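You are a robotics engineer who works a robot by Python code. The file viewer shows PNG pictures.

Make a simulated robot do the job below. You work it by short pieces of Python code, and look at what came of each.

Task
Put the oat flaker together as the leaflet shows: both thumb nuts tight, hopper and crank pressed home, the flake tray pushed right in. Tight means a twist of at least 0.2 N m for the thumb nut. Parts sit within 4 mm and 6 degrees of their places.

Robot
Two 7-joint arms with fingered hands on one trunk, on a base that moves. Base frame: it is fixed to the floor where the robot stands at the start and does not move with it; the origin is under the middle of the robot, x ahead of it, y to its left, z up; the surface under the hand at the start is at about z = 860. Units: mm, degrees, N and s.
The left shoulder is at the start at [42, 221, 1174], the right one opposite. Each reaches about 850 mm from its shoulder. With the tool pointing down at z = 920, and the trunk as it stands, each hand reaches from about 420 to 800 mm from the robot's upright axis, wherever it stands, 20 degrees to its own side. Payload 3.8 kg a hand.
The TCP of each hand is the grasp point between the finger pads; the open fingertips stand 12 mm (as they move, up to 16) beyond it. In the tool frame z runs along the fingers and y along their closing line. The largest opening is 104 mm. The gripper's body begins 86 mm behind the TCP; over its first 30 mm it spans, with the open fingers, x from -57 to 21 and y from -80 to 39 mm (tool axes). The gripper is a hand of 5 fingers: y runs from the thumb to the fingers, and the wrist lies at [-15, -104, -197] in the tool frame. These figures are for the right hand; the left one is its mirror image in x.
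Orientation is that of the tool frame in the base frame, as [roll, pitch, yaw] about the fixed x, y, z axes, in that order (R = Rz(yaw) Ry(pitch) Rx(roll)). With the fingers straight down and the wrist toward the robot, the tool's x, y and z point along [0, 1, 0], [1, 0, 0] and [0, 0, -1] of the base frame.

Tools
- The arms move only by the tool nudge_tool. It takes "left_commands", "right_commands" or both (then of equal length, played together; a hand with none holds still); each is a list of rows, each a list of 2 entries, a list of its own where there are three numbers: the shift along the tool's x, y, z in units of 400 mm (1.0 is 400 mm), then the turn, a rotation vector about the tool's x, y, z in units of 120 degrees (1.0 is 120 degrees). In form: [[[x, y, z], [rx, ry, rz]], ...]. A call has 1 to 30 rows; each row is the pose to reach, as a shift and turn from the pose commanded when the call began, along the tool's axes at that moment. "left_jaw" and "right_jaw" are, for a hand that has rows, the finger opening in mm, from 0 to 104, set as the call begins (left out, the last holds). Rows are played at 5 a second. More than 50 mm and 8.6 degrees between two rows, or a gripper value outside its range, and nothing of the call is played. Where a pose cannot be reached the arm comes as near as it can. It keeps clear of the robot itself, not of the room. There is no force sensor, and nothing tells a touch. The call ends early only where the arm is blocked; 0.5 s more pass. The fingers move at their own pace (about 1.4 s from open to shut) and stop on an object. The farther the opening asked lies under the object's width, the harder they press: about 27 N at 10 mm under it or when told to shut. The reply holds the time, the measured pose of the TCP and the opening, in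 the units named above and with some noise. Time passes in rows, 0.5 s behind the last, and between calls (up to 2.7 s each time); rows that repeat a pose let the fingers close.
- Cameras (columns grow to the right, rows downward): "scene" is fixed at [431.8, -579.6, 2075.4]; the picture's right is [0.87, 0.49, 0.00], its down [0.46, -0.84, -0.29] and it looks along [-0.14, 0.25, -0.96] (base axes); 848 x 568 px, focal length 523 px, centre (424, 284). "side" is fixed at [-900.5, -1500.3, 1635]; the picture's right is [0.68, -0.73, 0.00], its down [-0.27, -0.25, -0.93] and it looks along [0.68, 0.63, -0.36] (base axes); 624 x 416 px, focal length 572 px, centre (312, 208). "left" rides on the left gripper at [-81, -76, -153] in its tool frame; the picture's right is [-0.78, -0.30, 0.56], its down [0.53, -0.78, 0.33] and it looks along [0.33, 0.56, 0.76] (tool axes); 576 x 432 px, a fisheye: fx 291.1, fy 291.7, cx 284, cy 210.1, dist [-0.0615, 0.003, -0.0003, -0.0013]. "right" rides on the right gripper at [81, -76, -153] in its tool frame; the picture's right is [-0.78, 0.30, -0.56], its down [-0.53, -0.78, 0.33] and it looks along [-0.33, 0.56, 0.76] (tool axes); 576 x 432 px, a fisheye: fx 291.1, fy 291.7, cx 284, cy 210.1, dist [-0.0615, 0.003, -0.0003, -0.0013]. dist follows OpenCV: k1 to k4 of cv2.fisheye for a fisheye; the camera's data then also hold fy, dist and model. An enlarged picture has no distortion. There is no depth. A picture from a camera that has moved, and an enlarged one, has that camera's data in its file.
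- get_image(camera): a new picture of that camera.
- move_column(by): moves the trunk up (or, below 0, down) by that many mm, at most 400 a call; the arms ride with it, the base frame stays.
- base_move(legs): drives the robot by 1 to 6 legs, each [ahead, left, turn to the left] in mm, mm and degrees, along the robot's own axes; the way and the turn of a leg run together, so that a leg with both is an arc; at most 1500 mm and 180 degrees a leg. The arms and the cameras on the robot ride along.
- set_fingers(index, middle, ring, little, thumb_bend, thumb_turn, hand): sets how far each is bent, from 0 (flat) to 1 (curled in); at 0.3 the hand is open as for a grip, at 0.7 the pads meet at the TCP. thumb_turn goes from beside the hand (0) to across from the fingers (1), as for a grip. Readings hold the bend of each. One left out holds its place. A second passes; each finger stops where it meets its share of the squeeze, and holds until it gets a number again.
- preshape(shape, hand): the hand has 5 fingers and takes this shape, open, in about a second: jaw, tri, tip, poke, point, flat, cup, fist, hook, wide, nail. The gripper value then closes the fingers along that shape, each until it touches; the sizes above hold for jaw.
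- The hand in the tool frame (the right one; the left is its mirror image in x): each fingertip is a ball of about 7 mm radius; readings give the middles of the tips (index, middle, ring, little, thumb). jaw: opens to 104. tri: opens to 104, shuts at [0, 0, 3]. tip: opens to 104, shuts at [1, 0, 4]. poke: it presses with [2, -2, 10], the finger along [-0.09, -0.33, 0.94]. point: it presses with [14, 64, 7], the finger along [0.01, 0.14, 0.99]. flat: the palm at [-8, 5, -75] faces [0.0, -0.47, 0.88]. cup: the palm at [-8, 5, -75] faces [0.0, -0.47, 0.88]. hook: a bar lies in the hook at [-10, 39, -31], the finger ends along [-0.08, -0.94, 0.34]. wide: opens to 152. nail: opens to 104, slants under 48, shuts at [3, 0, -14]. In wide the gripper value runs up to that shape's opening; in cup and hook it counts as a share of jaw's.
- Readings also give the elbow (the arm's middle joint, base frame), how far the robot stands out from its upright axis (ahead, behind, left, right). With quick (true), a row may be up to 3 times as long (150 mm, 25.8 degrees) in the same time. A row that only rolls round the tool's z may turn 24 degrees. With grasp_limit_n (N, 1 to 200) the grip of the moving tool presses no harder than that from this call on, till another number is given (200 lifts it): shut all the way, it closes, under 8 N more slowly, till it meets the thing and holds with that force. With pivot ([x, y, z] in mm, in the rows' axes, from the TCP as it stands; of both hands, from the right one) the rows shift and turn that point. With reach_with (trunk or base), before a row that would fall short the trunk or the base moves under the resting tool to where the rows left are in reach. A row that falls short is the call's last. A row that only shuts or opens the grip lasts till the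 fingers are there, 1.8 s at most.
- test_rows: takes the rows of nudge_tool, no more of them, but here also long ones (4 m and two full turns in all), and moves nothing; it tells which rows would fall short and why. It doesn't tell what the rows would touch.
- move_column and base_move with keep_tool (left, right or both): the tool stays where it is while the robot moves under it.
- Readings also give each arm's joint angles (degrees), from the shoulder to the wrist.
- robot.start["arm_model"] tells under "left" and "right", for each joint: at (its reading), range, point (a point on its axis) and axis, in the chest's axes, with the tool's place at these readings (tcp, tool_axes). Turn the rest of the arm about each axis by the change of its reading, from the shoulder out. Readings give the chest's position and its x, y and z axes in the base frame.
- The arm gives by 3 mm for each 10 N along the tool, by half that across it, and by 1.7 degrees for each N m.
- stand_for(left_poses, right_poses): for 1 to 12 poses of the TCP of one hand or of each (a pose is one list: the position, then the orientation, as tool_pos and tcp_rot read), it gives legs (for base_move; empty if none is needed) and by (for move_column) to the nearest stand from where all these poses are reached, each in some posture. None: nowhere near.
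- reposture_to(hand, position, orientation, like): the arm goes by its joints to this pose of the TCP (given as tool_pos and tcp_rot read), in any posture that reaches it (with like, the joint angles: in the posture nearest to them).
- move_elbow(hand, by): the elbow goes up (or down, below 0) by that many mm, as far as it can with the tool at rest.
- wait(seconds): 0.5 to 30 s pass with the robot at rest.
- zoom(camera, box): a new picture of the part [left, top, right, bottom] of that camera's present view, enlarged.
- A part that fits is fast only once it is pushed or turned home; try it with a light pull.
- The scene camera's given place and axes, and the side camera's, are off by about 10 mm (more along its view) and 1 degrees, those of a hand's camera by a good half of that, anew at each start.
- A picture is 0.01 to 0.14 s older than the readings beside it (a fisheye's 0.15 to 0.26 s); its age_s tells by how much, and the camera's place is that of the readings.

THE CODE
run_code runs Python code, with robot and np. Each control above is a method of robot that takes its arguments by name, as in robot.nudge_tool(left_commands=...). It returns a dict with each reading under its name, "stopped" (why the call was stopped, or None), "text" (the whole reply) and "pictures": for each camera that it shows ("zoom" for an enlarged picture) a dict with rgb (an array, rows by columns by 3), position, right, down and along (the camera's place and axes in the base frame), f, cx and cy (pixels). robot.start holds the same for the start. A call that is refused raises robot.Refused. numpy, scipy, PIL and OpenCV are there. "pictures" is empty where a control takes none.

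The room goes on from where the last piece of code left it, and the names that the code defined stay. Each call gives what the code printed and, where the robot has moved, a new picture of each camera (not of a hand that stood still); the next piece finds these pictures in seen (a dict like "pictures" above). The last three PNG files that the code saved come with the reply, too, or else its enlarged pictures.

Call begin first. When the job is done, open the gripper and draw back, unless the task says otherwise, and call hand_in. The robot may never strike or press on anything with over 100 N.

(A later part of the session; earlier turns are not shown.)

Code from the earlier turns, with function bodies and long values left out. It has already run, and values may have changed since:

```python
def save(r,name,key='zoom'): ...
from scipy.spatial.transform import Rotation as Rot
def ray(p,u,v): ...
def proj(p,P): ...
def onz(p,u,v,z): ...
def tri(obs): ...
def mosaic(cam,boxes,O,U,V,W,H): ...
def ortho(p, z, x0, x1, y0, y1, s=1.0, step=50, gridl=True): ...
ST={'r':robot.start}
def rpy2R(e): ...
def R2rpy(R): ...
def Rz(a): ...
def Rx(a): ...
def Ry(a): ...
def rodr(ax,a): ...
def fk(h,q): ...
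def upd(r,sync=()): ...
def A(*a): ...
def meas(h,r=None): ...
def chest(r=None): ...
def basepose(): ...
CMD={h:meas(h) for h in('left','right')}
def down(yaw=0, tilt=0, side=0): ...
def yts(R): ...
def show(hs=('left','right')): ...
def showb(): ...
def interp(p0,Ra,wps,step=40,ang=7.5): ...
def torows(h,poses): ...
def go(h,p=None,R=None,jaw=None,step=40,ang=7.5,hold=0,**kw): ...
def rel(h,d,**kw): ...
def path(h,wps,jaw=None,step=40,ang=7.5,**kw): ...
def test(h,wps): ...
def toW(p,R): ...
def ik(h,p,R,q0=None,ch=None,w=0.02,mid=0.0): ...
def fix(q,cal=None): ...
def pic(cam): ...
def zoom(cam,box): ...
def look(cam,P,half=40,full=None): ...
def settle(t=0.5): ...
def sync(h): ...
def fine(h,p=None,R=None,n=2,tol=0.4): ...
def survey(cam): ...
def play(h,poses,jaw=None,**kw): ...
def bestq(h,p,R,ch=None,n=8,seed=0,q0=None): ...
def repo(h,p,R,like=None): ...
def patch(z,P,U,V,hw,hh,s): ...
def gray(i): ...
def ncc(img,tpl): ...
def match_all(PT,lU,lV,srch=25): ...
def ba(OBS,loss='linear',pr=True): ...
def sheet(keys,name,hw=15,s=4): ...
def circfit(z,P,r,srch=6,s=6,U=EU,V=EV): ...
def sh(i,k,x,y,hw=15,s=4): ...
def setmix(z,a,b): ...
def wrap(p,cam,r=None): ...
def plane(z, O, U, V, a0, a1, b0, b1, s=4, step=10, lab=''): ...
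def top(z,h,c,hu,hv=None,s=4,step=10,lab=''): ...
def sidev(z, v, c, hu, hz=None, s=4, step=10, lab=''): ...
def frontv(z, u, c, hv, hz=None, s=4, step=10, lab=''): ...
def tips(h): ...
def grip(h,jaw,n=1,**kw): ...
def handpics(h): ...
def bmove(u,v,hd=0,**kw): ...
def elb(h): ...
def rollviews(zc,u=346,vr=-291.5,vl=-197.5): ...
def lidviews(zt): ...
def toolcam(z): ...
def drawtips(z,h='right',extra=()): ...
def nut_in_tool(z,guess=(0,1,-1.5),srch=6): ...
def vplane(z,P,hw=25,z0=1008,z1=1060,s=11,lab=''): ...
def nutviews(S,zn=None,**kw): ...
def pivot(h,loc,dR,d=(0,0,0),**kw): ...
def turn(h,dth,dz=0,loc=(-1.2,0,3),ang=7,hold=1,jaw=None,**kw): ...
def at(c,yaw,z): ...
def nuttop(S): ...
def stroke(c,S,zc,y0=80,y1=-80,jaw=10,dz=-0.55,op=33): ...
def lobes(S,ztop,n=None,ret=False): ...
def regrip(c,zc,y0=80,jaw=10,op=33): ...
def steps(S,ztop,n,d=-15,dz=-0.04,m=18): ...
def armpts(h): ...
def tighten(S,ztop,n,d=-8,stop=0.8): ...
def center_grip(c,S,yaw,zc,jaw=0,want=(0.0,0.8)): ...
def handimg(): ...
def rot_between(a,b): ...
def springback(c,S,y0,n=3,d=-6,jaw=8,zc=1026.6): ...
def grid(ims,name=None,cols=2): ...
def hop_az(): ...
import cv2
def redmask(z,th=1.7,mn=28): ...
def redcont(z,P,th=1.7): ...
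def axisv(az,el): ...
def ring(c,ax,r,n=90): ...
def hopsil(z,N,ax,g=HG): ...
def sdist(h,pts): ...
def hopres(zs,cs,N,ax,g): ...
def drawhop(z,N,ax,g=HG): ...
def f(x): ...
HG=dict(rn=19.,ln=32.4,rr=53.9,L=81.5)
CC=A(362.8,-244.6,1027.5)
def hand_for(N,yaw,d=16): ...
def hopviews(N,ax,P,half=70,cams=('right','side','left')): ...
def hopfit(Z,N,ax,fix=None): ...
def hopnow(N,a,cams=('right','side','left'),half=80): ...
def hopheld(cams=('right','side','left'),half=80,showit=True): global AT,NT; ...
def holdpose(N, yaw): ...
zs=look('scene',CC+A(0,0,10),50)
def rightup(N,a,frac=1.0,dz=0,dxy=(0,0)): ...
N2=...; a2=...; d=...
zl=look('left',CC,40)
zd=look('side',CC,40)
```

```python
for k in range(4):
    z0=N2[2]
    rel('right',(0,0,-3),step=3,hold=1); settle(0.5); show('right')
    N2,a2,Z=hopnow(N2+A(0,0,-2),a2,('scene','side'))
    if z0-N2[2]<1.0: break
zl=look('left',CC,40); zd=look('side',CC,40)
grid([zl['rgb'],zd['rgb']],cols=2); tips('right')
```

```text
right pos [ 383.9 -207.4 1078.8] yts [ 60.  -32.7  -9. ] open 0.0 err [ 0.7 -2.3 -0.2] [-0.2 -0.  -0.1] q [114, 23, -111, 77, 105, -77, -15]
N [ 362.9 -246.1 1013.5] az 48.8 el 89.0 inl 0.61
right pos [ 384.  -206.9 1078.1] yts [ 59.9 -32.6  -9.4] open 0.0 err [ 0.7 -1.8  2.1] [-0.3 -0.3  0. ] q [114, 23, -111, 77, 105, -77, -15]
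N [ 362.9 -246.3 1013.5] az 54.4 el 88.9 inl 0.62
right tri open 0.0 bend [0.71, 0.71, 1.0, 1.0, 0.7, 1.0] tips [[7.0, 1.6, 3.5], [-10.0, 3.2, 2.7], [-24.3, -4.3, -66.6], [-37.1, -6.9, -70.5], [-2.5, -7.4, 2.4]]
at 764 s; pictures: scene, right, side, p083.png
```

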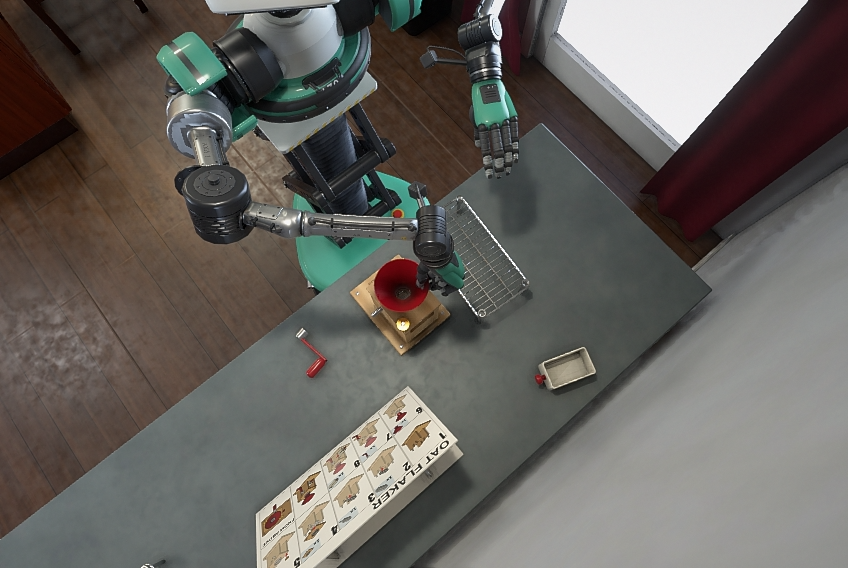

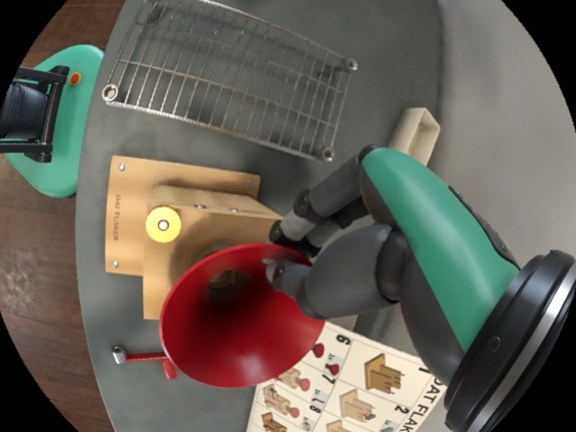

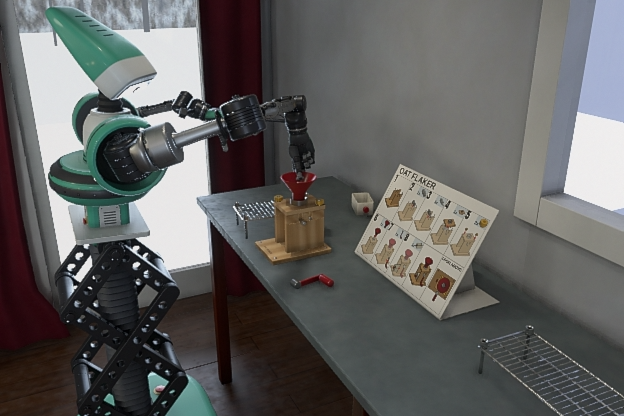

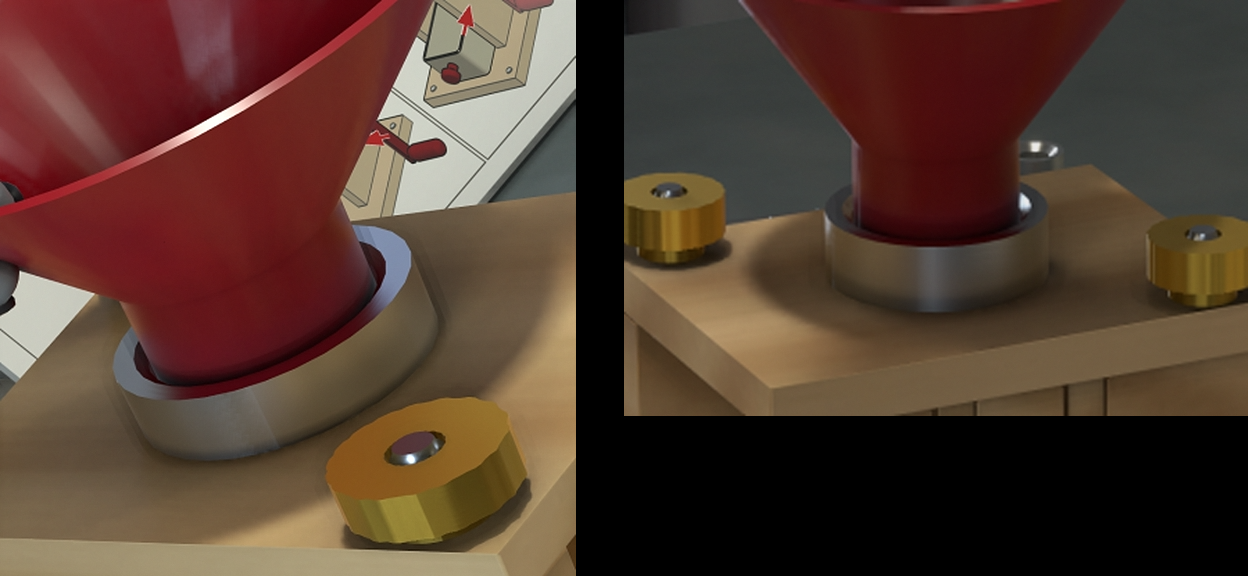

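```python
rel('right',(0,0,2.0),step=3,hold=0)
grip('right',26,n=3); tips('right')
p,R=CMD['right']
go('right',p-R[:,2]*45,R,step=10); show('right')
N2,a2,Z=hopnow(N2,a2,('scene','side'))
go('right',A(362.9,-245.5,1150),down(55,0),jaw=60,step=15,ang=5); show('right'); tips('right'); print(armpts('right'))
N2,a2,Z=hopnow(N2,a2,('side','left','right'))
grid([drawhop(z,N2,a2,HG) for z in Z],cols=3)
```

```text
right tri open 26.9 bend [0.6, 0.6, 0.95, 0.97, 0.59, 1.0] tips [[7.8, 20.2, 4.0], [-9.3, 20.7, 3.3], [-24.7, -6.6, -56.2], [-36.6, -7.9, -62.3], [-0.1, -21.2, 2.8]]
right pos [ 387.2 -182.6 1114.2] yts [ 60.  -32.8  -9.2] open 26.9 err [-1.8 -1.6 -1.3] [-0.3 -0.1  0. ] q [116, 18, -108, 71, 108, -81, -16]
N [ 362.9 -246.  1013.4] az 46.6 el 89.0 inl 0.76
right pos [ 361.4 -246.7 1150. ] yts [54.8  0.3 -0.2] open 58.4 err [-1.5 -1.2  0. ] [ 0.1 -0.3 -0.2] q [115, 55, -100, 99, 112, -59, -13]
right tri open 58.4 bend [0.47, 0.47, 0.95, 0.96, 0.49, 1.0] tips [[8.9, 37.5, 4.1], [-8.9, 36.8, 4.4], [-24.7, -6.6, -56.2], [-35.8, -9.6, -62.4], [-0.2, -38.4, 2.3]]
[[57.0, -544.0, 1307.0], [152.0, -494.0, 1325.0], [313.0, -342.0, 1348.0]]
N [ 363.5 -243.2 1012. ] az 271.9 el 89.7 inl 0.6
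at 769 s; pictures: scene, right, side, p084.png
```

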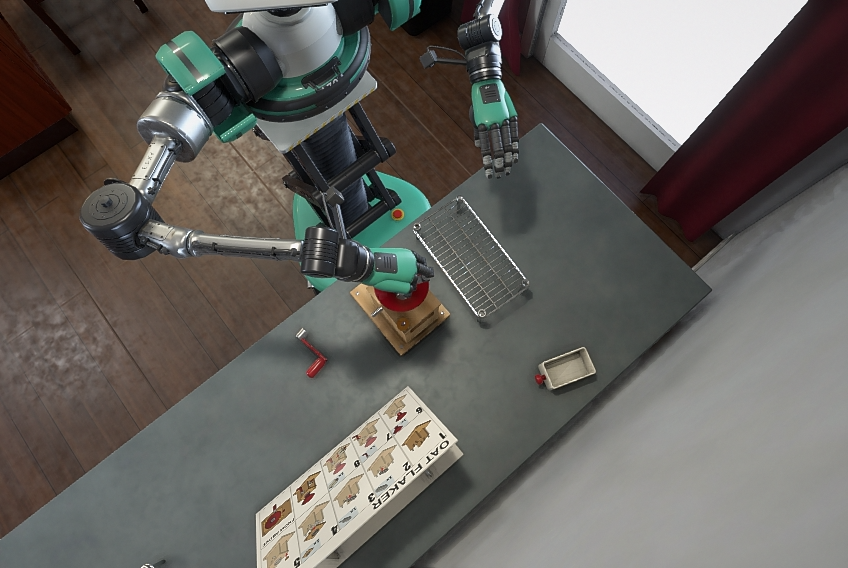

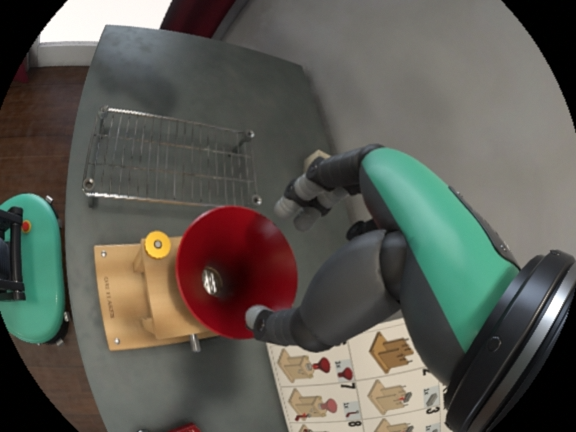

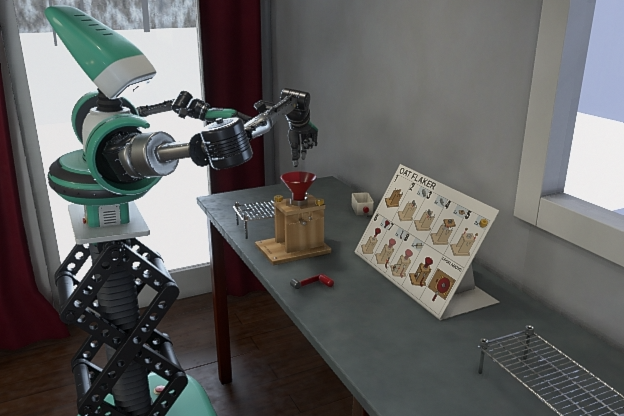

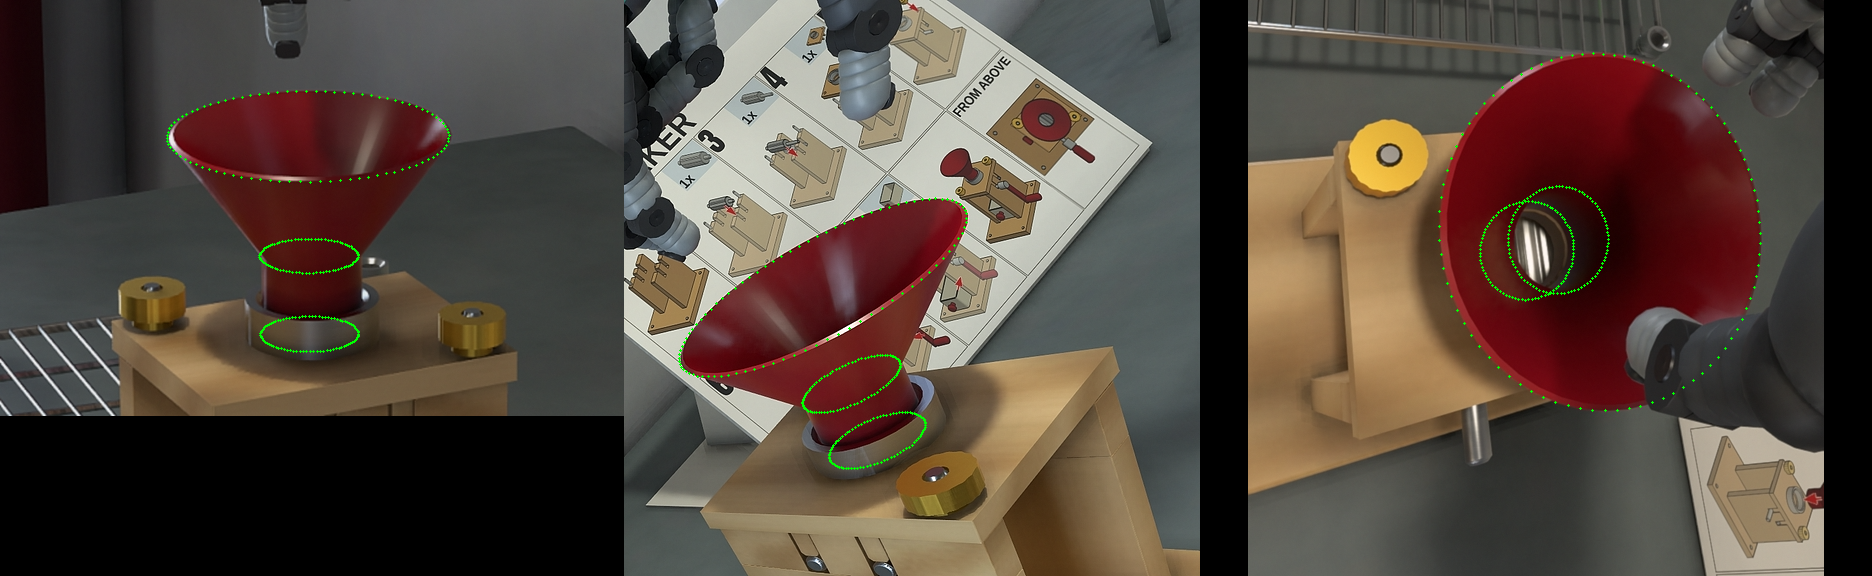

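```python
fs=pic('side'); uv=proj(fs,A(363,-245,1060)); BOXH=[round(uv[0]-36),round(uv[1]-24),round(uv[0]+36),round(uv[1]+24)]
zref=zoom('side',BOXH)
mmpx=np.linalg.norm(A(363,-245,1060)-zref['position'])/zref['f']
def shiftz(z,ref,P,hw,hh):
    uv=proj(ref,P); x,y=int(uv[0]),int(uv[1])
    a=cv2.GaussianBlur(ref['rgb'],(5,5),0).astype(np.float32); b=cv2.GaussianBlur(z['rgb'],(5,5),0).astype(np.float32)
    T=a[y-hh:y+hh,x-hw:x+hw]; m=22; S=b[y-hh-m:y+hh+m,x-hw-m:x+hw+m]
    r=cv2.matchTemplate(S,T,cv2.TM_SQDIFF); j,i=np.unravel_index(r.argmin(),r.shape)
    def sub(v,k): return 0 if k in(0,len(v)-1) else 0.5*(v[k-1]-v[k+1])/(v[k-1]-2*v[k]+v[k+1])
    mm=np.linalg.norm(np.array(P)-ref['position'])/ref['f']
    return np.round([(i+sub(r[j],i)-m)*mm,-(j+sub(r[:,i],j)-m)*mm],2)
def hopdz():
    z=zoom('side',BOXH); return shiftz(z,zref,A(363,-245,1055),110,28),z
go('right',A(364,-244.5,1096),down(55,0),jaw=56,step=12,hold=1); show('right'); print(hopdz()[0])
for zz in [1092,1088,1084,1081,1078]:
    go('right',A(364,-244.5,zz),step=4,hold=0); show('right'); d,z=hopdz(); print('   hopper shift',d,ST['r']['right_fingertips'][0],ST['r']['right_fingertips'][4])
zl=look('left',A(363,-245,1080),70)
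grid([z['rgb'],zl['rgb']],cols=2)
```

```text
right pos [ 363.4 -246.3 1094.7] yts [54.8  0.2 -0.1] open 55.7 err [-0.6 -1.8 -1.3] [ 0.1 -0.2 -0.2] q [111, 56, -104, 101, 108, -53, -14]
[-0.01  0.08]
right pos [ 364.1 -247.5 1091.8] yts [54.8  0.3 -0.1] open 55.7 err [ 0.1 -3.  -0.2] [ 0.2 -0.3 -0.2] q [111, 56, -104, 101, 108, -52, -14]
   hopper shift [-0.    0.09] [7.7, 35.1, 3.5] [0.2, -36.0, 2.7]
right pos [ 364.  -247.1 1091.4] yts [54.7  1.1 -0.4] open 55.7 err [ 0.  -2.6  3.4] [ 0.7 -1.  -0.3] q [110, 56, -104, 102, 108, -52, -14]
   hopper shift [0.01 0.11] [7.7, 35.1, 3.5] [0.2, -36.0, 2.7]
right pos [ 363.7 -246.8 1090.9] yts [54.7  1.6 -0.5] open 55.3 err [-0.3 -2.3  6.9] [ 1.  -1.3 -0.3] q [110, 57, -104, 102, 107, -51, -14]
   hopper shift [0.01 0.12] [7.7, 35.1, 3.5] [-0.4, -35.0, 2.7]
right pos [ 363.9 -245.1 1090.3] yts [54.7  2.1 -0.5] open 55.2 err [-0.1 -0.6  9.3] [ 1.4 -1.6 -0.3] q [110, 57, -104, 102, 107, -50, -14]
   hopper shift [0.02 0.12] [7.7, 35.1, 3.5] [-0.4, -35.0, 2.7]
right pos [ 363.6 -245.7 1090.6] yts [54.5  2.2 -0.6] open 55.2 err [-0.4 -1.2 12.6] [ 1.5 -1.8 -0.5] q [110, 57, -104, 102, 107, -50, -14]
   hopper shift [0.02 0.12] [7.7, 35.1, 3.5] [-0.6, -35.2, 2.1]
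at 774 s; pictures: scene, right, side, p085.png
```

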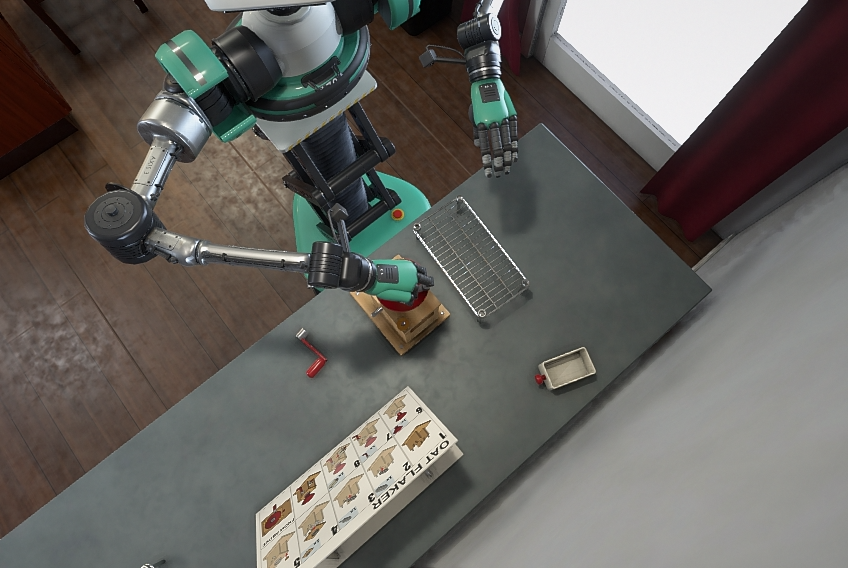

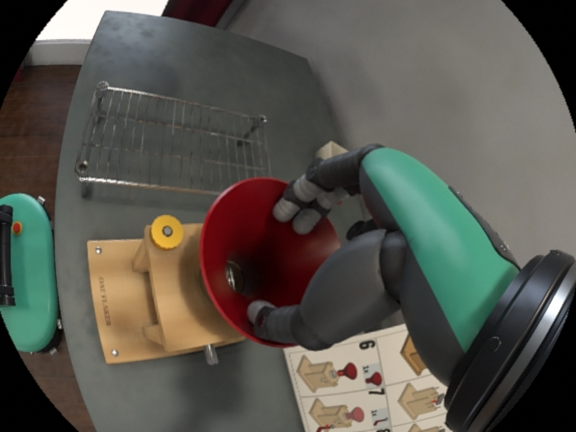

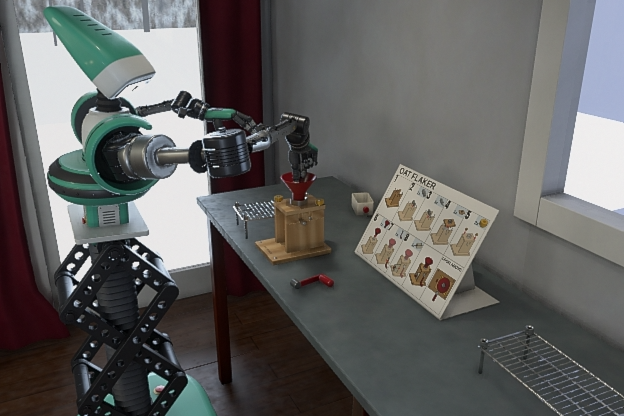

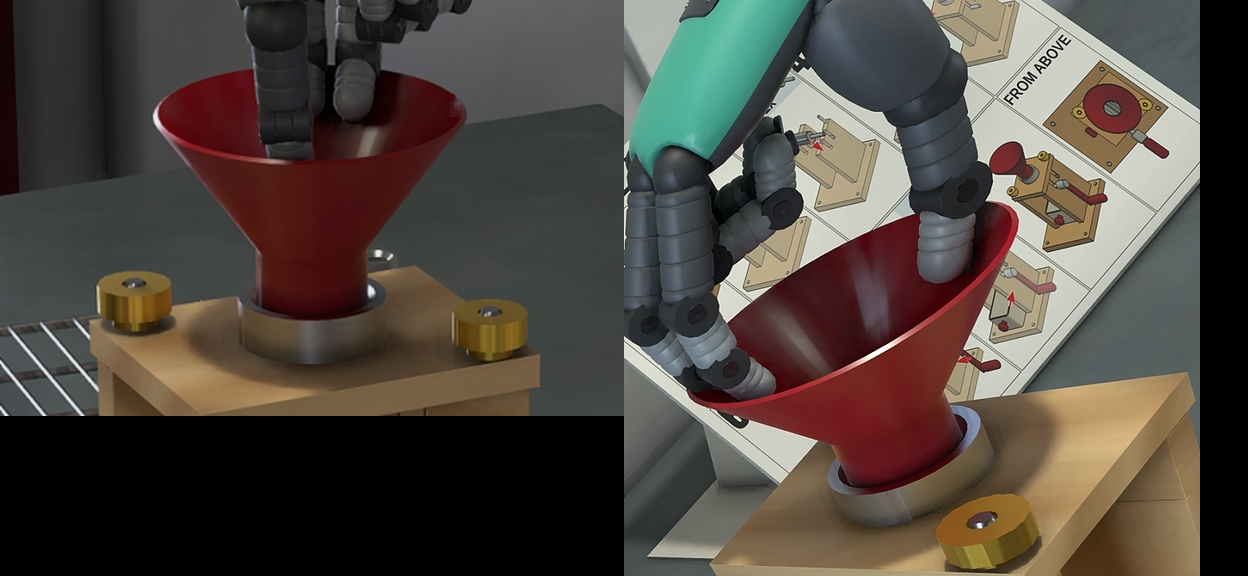

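```python
go('right',A(364,-244.5,1094),step=6); go('right',A(364,-244.5,1135),step=15); show('right')
d,z=hopdz(); print(d)
m0=redmask(zref); m1=redmask(z)
for m in (m0,m1):
    ys,xs=np.nonzero(m); print(xs.min(),xs.max(),[np.nonzero(m[:,x])[0].min() for x in (170,200,420,450)],[np.nonzero(m[:,x])[0].max() for x in (170,200,230,390,420,450)])
print(mmpx)
df=np.clip(128+2*(z['rgb'].astype(int)-zref['rgb'].astype(int)),0,255).astype(np.uint8)
grid([zref['rgb'],z['rgb'],df],cols=3)
```

```text
right pos [ 362.9 -245.2 1134.9] yts [54.8  0.3 -0.1] open 57.0 err [-1.1 -0.7 -0.1] [ 0.2 -0.3 -0.2] q [115, 55, -102, 100, 111, -57, -13]
[-0.01  0.  ]
159 464 [np.int64(94), np.int64(80), np.int64(79), np.int64(115)] [np.int64(133), np.int64(177), np.int64(213), np.int64(216), np.int64(177), np.int64(138)]
159 464 [np.int64(94), np.int64(80), np.int64(79), np.int64(115)] [np.int64(133), np.int64(177), np.int64(213), np.int64(216), np.int64(177), np.int64(138)]
0.3465940716845816
at 776 s; pictures: scene, right, side, p086.png
```

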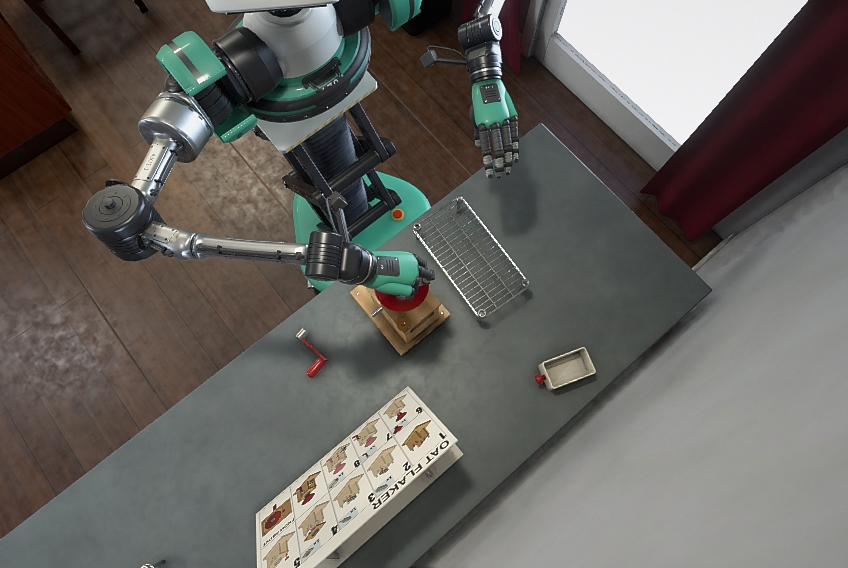

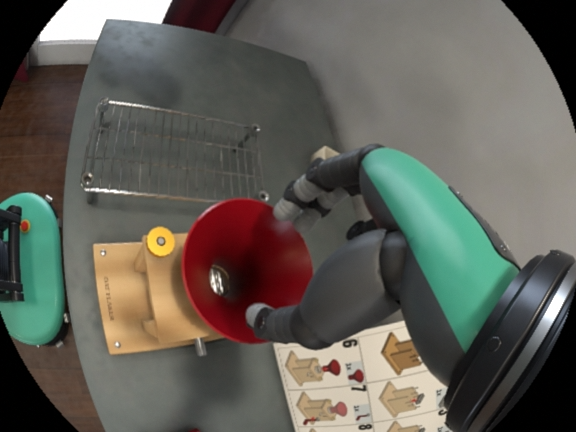

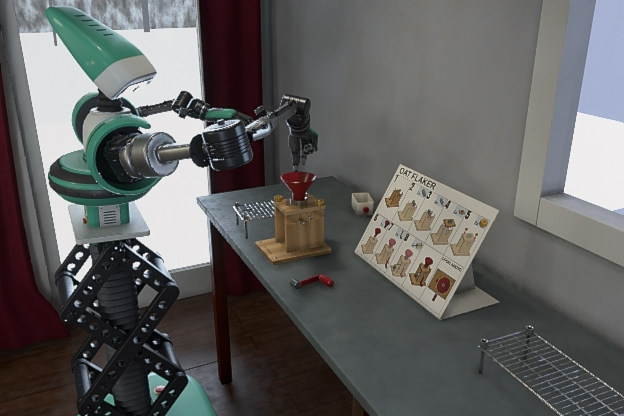

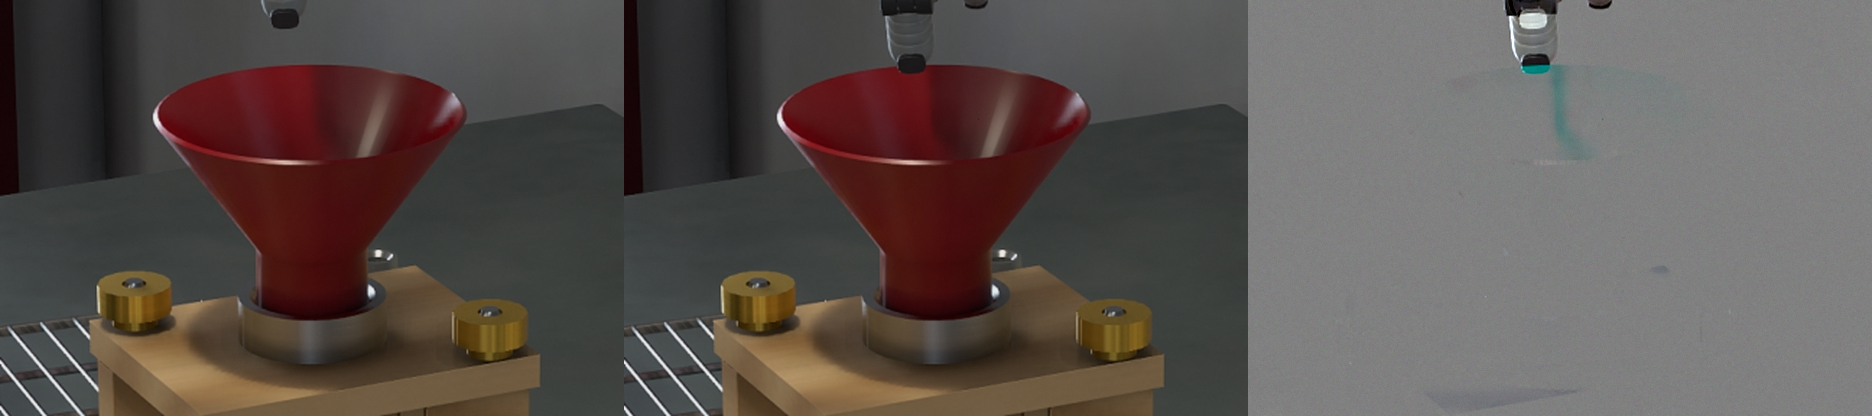

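```python
p,R=hand_for(A(363.2,-244.8,1012.5),60,d=12)
go('right',p-R[:,2]*45+A(0,0,5),R,jaw=28,step=15,ang=6); go('right',p-R[:,2]*30,R,step=10)
go('right',p+A(0.8,1.2,0),R,step=10,hold=1); show('right')
grip('right',0,n=4,grasp_limit_n=12); show('right'); tips('right'); print(hopdz()[0])
for k in range(2):
    rel('right',(0,0,2),hold=1); show('right'); d,z=hopdz(); print('  shift',d)
zl=look('left',A(363,-245,1080),70)
grid([z['rgb'],zl['rgb']],cols=2)
```

```text
right pos [ 385.3 -205.  1084.1] yts [ 59.8 -34.7  -0. ] open 27.9 err [-1.7 -1.3 -0.1] [ 0.3 -0.2 -0.2] q [111, 19, -109, 66, 112, -84, -17]
right pos [ 385.2 -205.1 1084.1] yts [ 59.8 -34.7  -0. ] open 0.0 err [-1.8 -1.3 -0.1] [ 0.3 -0.2 -0.2] q [111, 20, -109, 66, 112, -84, -17]
right tri open 0.0 bend [0.7, 0.71, 1.0, 1.0, 0.7, 1.0] tips [[8.9, 4.3, 4.0], [-8.7, 4.1, 3.7], [-25.4, -6.6, -63.3], [-36.0, -8.3, -69.0], [0.0, -7.2, 1.7]]
[-0.    0.04]
right pos [ 386.  -204.8 1084.4] yts [ 59.8 -34.7  -0. ] open 0.0 err [-1.  -1.  -1.8] [ 0.3 -0.2 -0.2] q [111, 20, -109, 66, 112, -84, -17]
  shift [0.01 0.03]
right pos [ 386.7 -205.1 1088.2] yts [ 59.8 -34.7  -0. ] open 0.0 err [-0.3 -1.3  0. ] [ 0.3 -0.2 -0.2] q [112, 19, -109, 65, 112, -84, -17]
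  shift [0.3  3.55]
at 783 s; pictures: scene, right, side, p087.png
```

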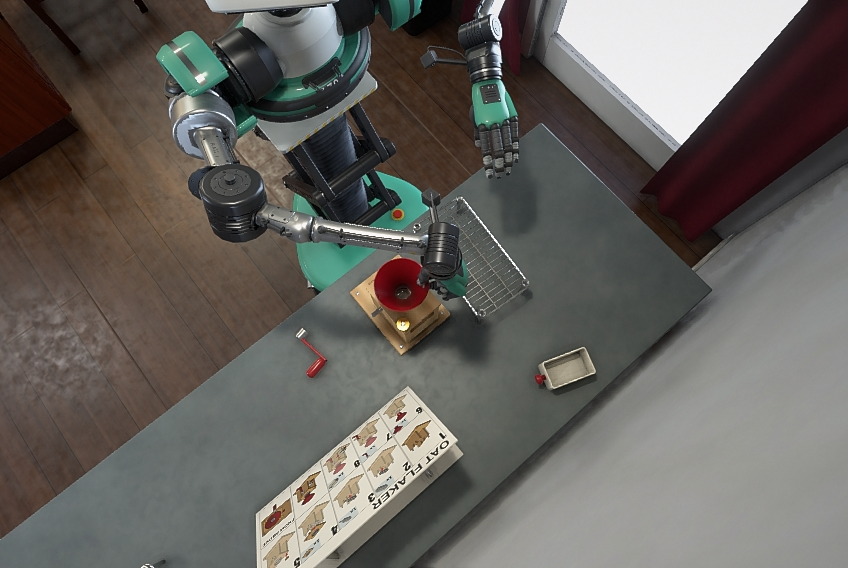

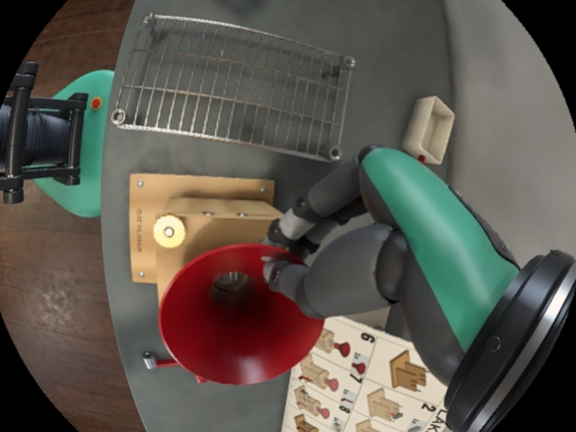

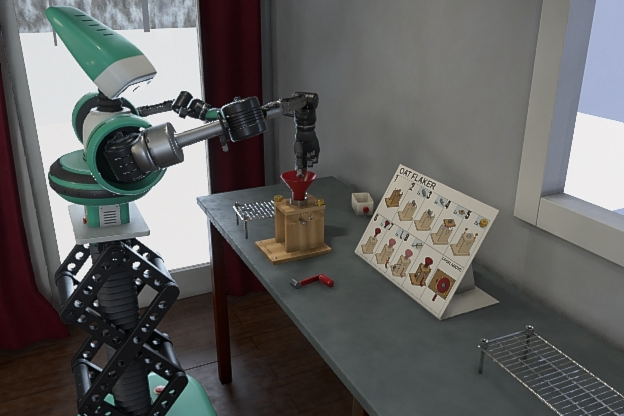

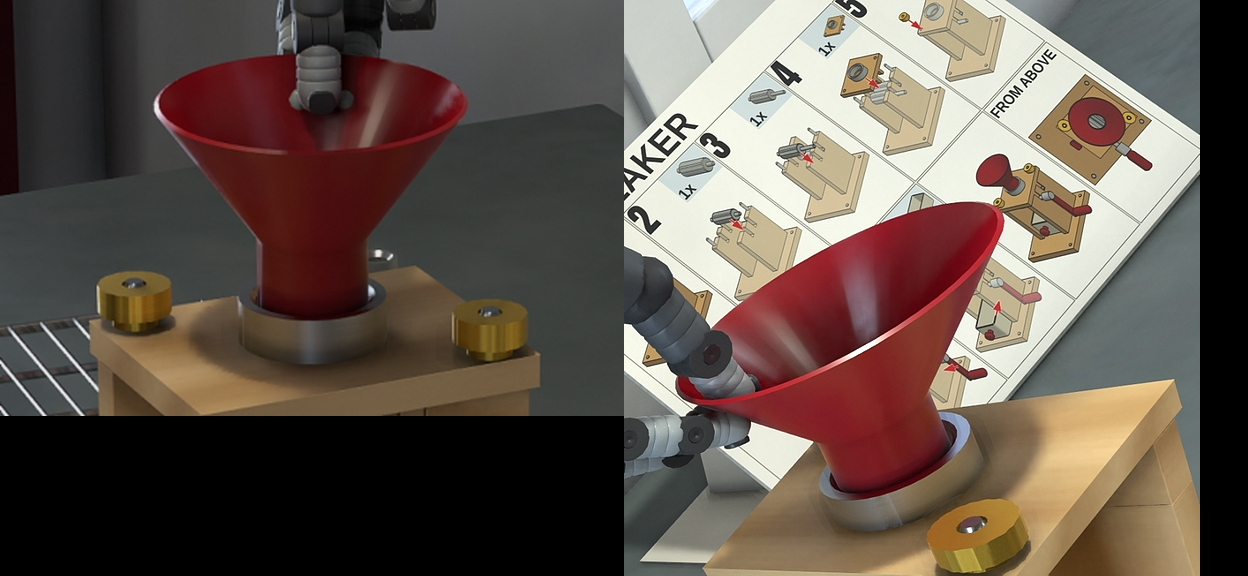

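```python
for k in range(5):
    rel('right',(0,0,-1.6),hold=1); show('right'); d,z=hopdz(); print('  shift',d)
```

```text
right pos [ 386.1 -205.4 1085.9] yts [ 59.8 -34.7  -0. ] open 0.0 err [-0.9 -1.6 -0.7] [ 0.3 -0.2 -0.2] q [111, 19, -109, 65, 112, -84, -17]
  shift [0.03 2.34]
right pos [ 387.  -205.  1083.6] yts [ 59.8 -34.7  -0. ] open 0.0 err [-0.  -1.3 -1.4] [ 0.3 -0.2 -0.2] q [111, 19, -109, 65, 111, -84, -17]
  shift [0.1  0.96]
right pos [ 387.2 -205.1 1083.1] yts [ 59.8 -34.7  -0. ] open 0.0 err [ 0.2 -1.3 -0.3] [ 0.3 -0.2 -0.2] q [111, 19, -109, 65, 111, -84, -17]
  shift [ 0.18 -0.09]
right pos [ 385.9 -205.5 1082.6] yts [ 59.8 -34.7  -0. ] open 0.0 err [-1.1 -1.7  0.8] [ 0.3 -0.2 -0.2] q [111, 19, -109, 65, 111, -84, -17]
  shift [0.25 0.33]
right pos [ 386.2 -205.1 1082.2] yts [ 59.8 -35.2  -0. ] open 0.0 err [-0.8 -1.4  2. ] [-0.2  0.1 -0.2] q [111, 19, -109, 65, 111, -84, -17]
  shift [0.13 0.7 ]
at 786 s; pictures: scene, right, side, 1870_zoom.png, 1872_zoom.png, 1874_zoom.png
```

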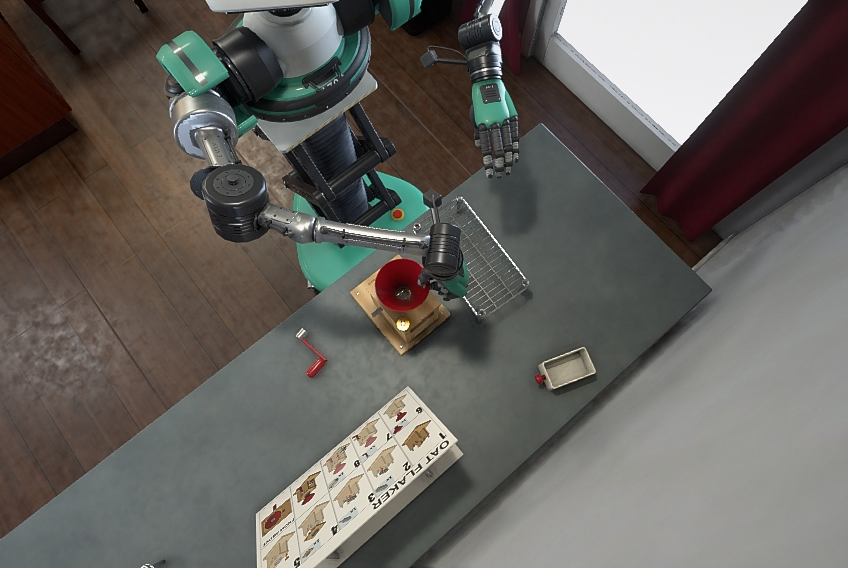

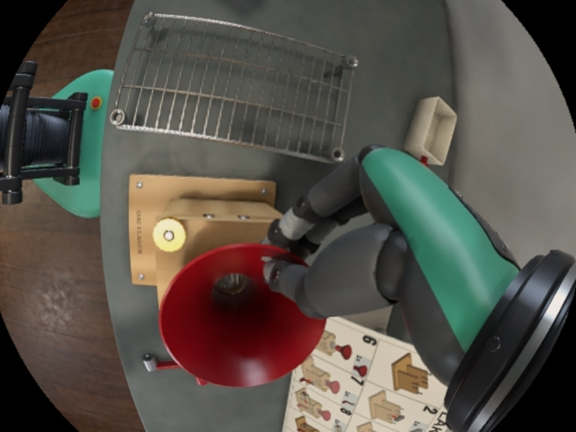

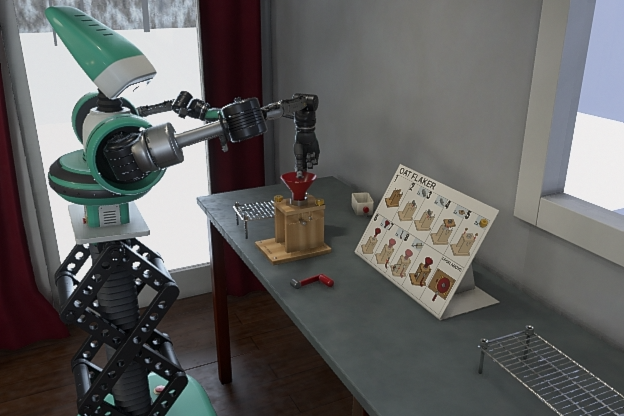

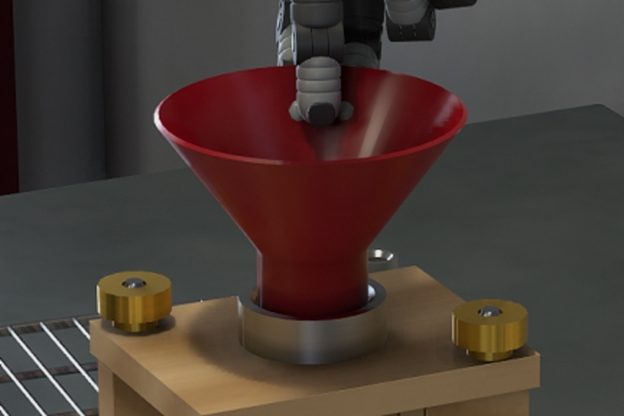

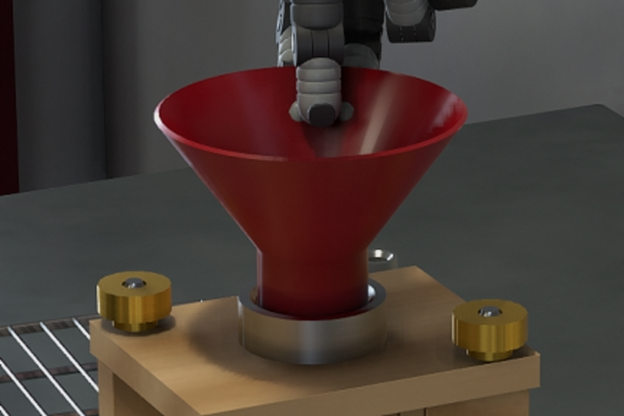

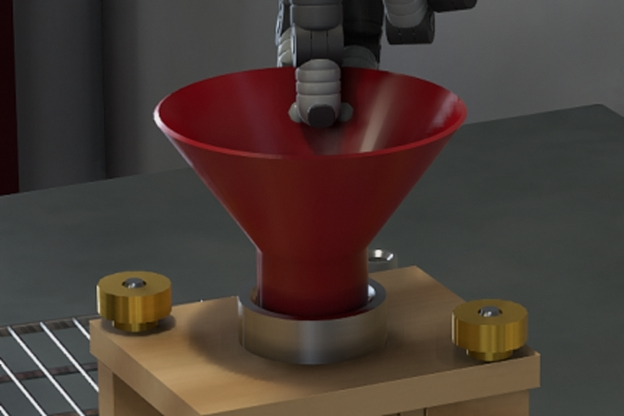

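```python
rel('right',(0,0,2.5),step=3,hold=0)
grip('right',26,n=3,grasp_limit_n=200); print(hopdz()[0])
p,R=CMD['right']
go('right',p-R[:,2]*45,R,step=10); print(hopdz()[0])
go('right',A(364,-244.5,1140),down(55,0),jaw=56,step=15,ang=5)
go('right',A(364,-244,1097),down(55,0),step=12,hold=1); show('right'); print(hopdz()[0])
for zz in [1092,1089,1086,1083,1080]:
    go('right',A(364,-244,zz),step=4,hold=1); show('right'); d,z=hopdz(); print('   hopper shift',d)
go('right',A(364,-244,1094),step=6); go('right',A(364,-244.5,1135),step=15); show('right')
d,z=hopdz(); print(d)
df=np.clip(128+2*(z['rgb'].astype(int)-zref['rgb'].astype(int)),0,255).astype(np.uint8)
grid([zref['rgb'],z['rgb'],df],cols=3)
```

```text
[ 0.21 -0.15]
[ 0.29 -0.21]
right pos [ 364.  -245.3 1096.7] yts [54.8  0.1 -0.1] open 54.2 err [-0.  -1.3 -0.3] [ 0.  -0.1 -0.2] q [112, 56, -104, 101, 109, -53, -14]
[ 0.21 -0.15]
right pos [ 364.2 -245.2 1092.9] yts [54.8  0.1 -0.1] open 54.1 err [ 0.2 -1.2  0.9] [ 0.  -0.1 -0.2] q [112, 56, -105, 101, 108, -52, -14]
   hopper shift [0.41 0.11]
right pos [ 364.2 -245.1 1092.6] yts [54.7  0.7 -0.4] open 55.2 err [ 0.2 -1.1  3.6] [ 0.3 -0.7 -0.3] q [111, 56, -104, 101, 108, -52, -14]
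   hopper shift [0.04 0.28]
right pos [ 363.6 -246.3 1091.6] yts [54.7  1.2 -0.4] open 55.5 err [-0.4 -2.3  5.6] [ 0.8 -1.  -0.3] q [111, 56, -104, 102, 108, -51, -14]
   hopper shift [0.04 0.29]
right pos [ 363.5 -246.2 1091.2] yts [54.8  1.3 -0.5] open 55.4 err [-0.5 -2.2  8.2] [ 0.8 -1.2 -0.2] q [111, 56, -104, 102, 108, -51, -14]
   hopper shift [0.04 0.29]
right pos [ 363.9 -244.2 1090.4] yts [54.7  1.9 -0.6] open 55.0 err [-0.1 -0.2 10.4] [ 1.2 -1.6 -0.3] q [111, 57, -104, 102, 107, -50, -14]
   hopper shift [0.05 0.3 ]
right pos [ 363.5 -244.9 1134.9] yts [54.8 -0.  -0.2] open 57.5 err [-0.5 -0.4 -0.1] [-0.1 -0.2 -0.2] q [117, 55, -104, 99, 112, -57, -14]
[-0.    0.02]
at 800 s; pictures: scene, right, side, p088.png
```

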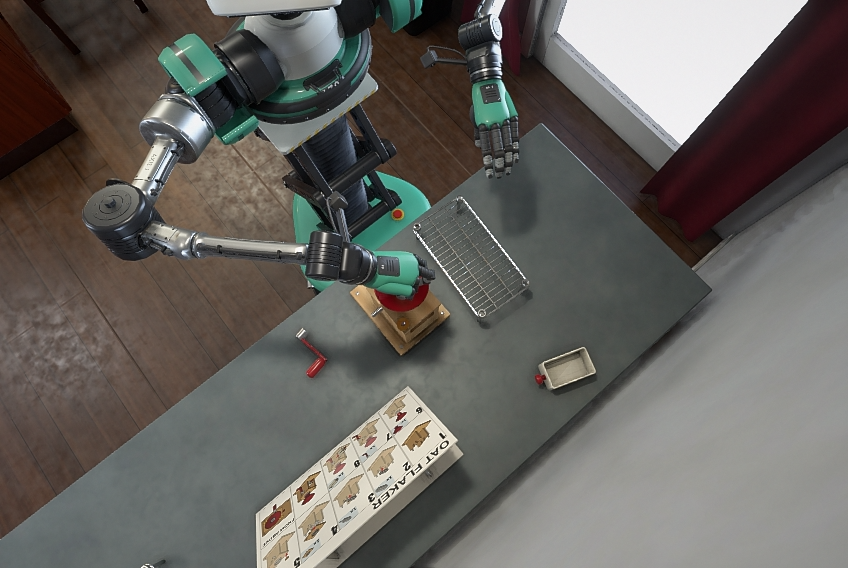

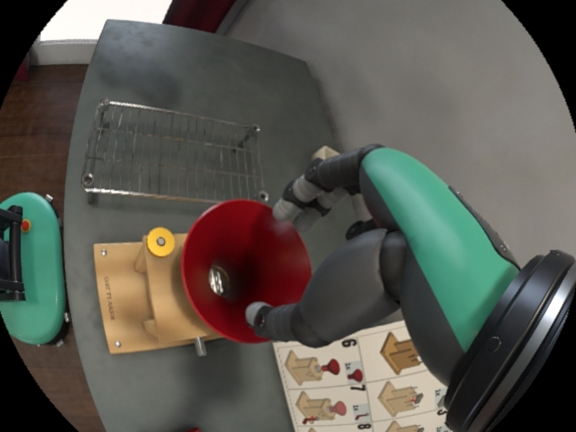

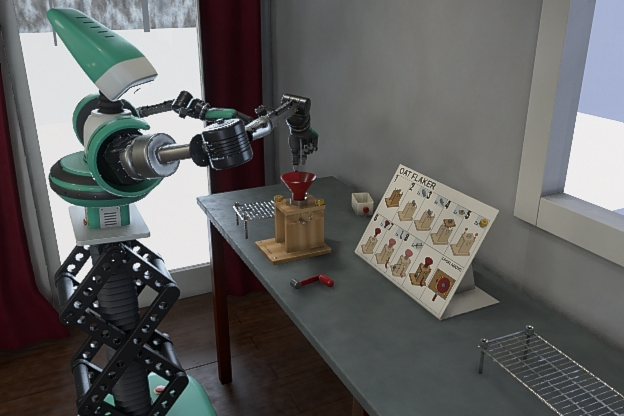

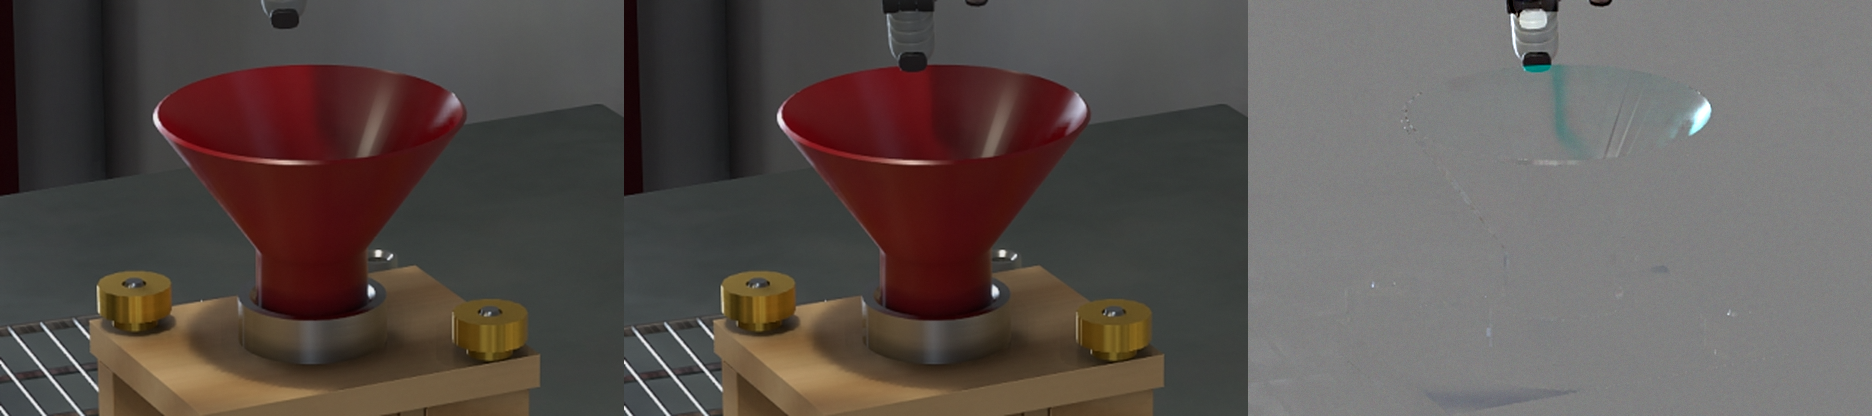

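```python
go('right',A(364,-250,1180),down(55,0),step=20)
go('right',A(330,-420,1120),down(20,10),step=30); show('right'); print(armpts('right'))
settle(0.5)
pr=pic('right')
zc=look('scene',A(283,-475,870),70); zc2=look('side',A(283,-475,870),70); zc3=look('right',A(283,-475,870),70)
grid([zc['rgb'],zc2['rgb'],zc3['rgb']],cols=2)
zl=look('right',A(545,-560,925),150)
grid([zl['rgb'],pr['rgb']],cols=2)
```

```text
right pos [ 328.8 -420.5 1118.6] yts [19.8 10.1  0.1] open 57.2 err [-1.2 -0.5 -1.4] [ 0.1 -0.1 -0.2] q [116, 90, -103, 119, 86, -52, 12]
[[-93.0, -613.0, 1243.0], [11.0, -589.0, 1261.0], [204.0, -482.0, 1294.0]]
at 803 s; pictures: scene, right, side, p089.png, p090.png
```

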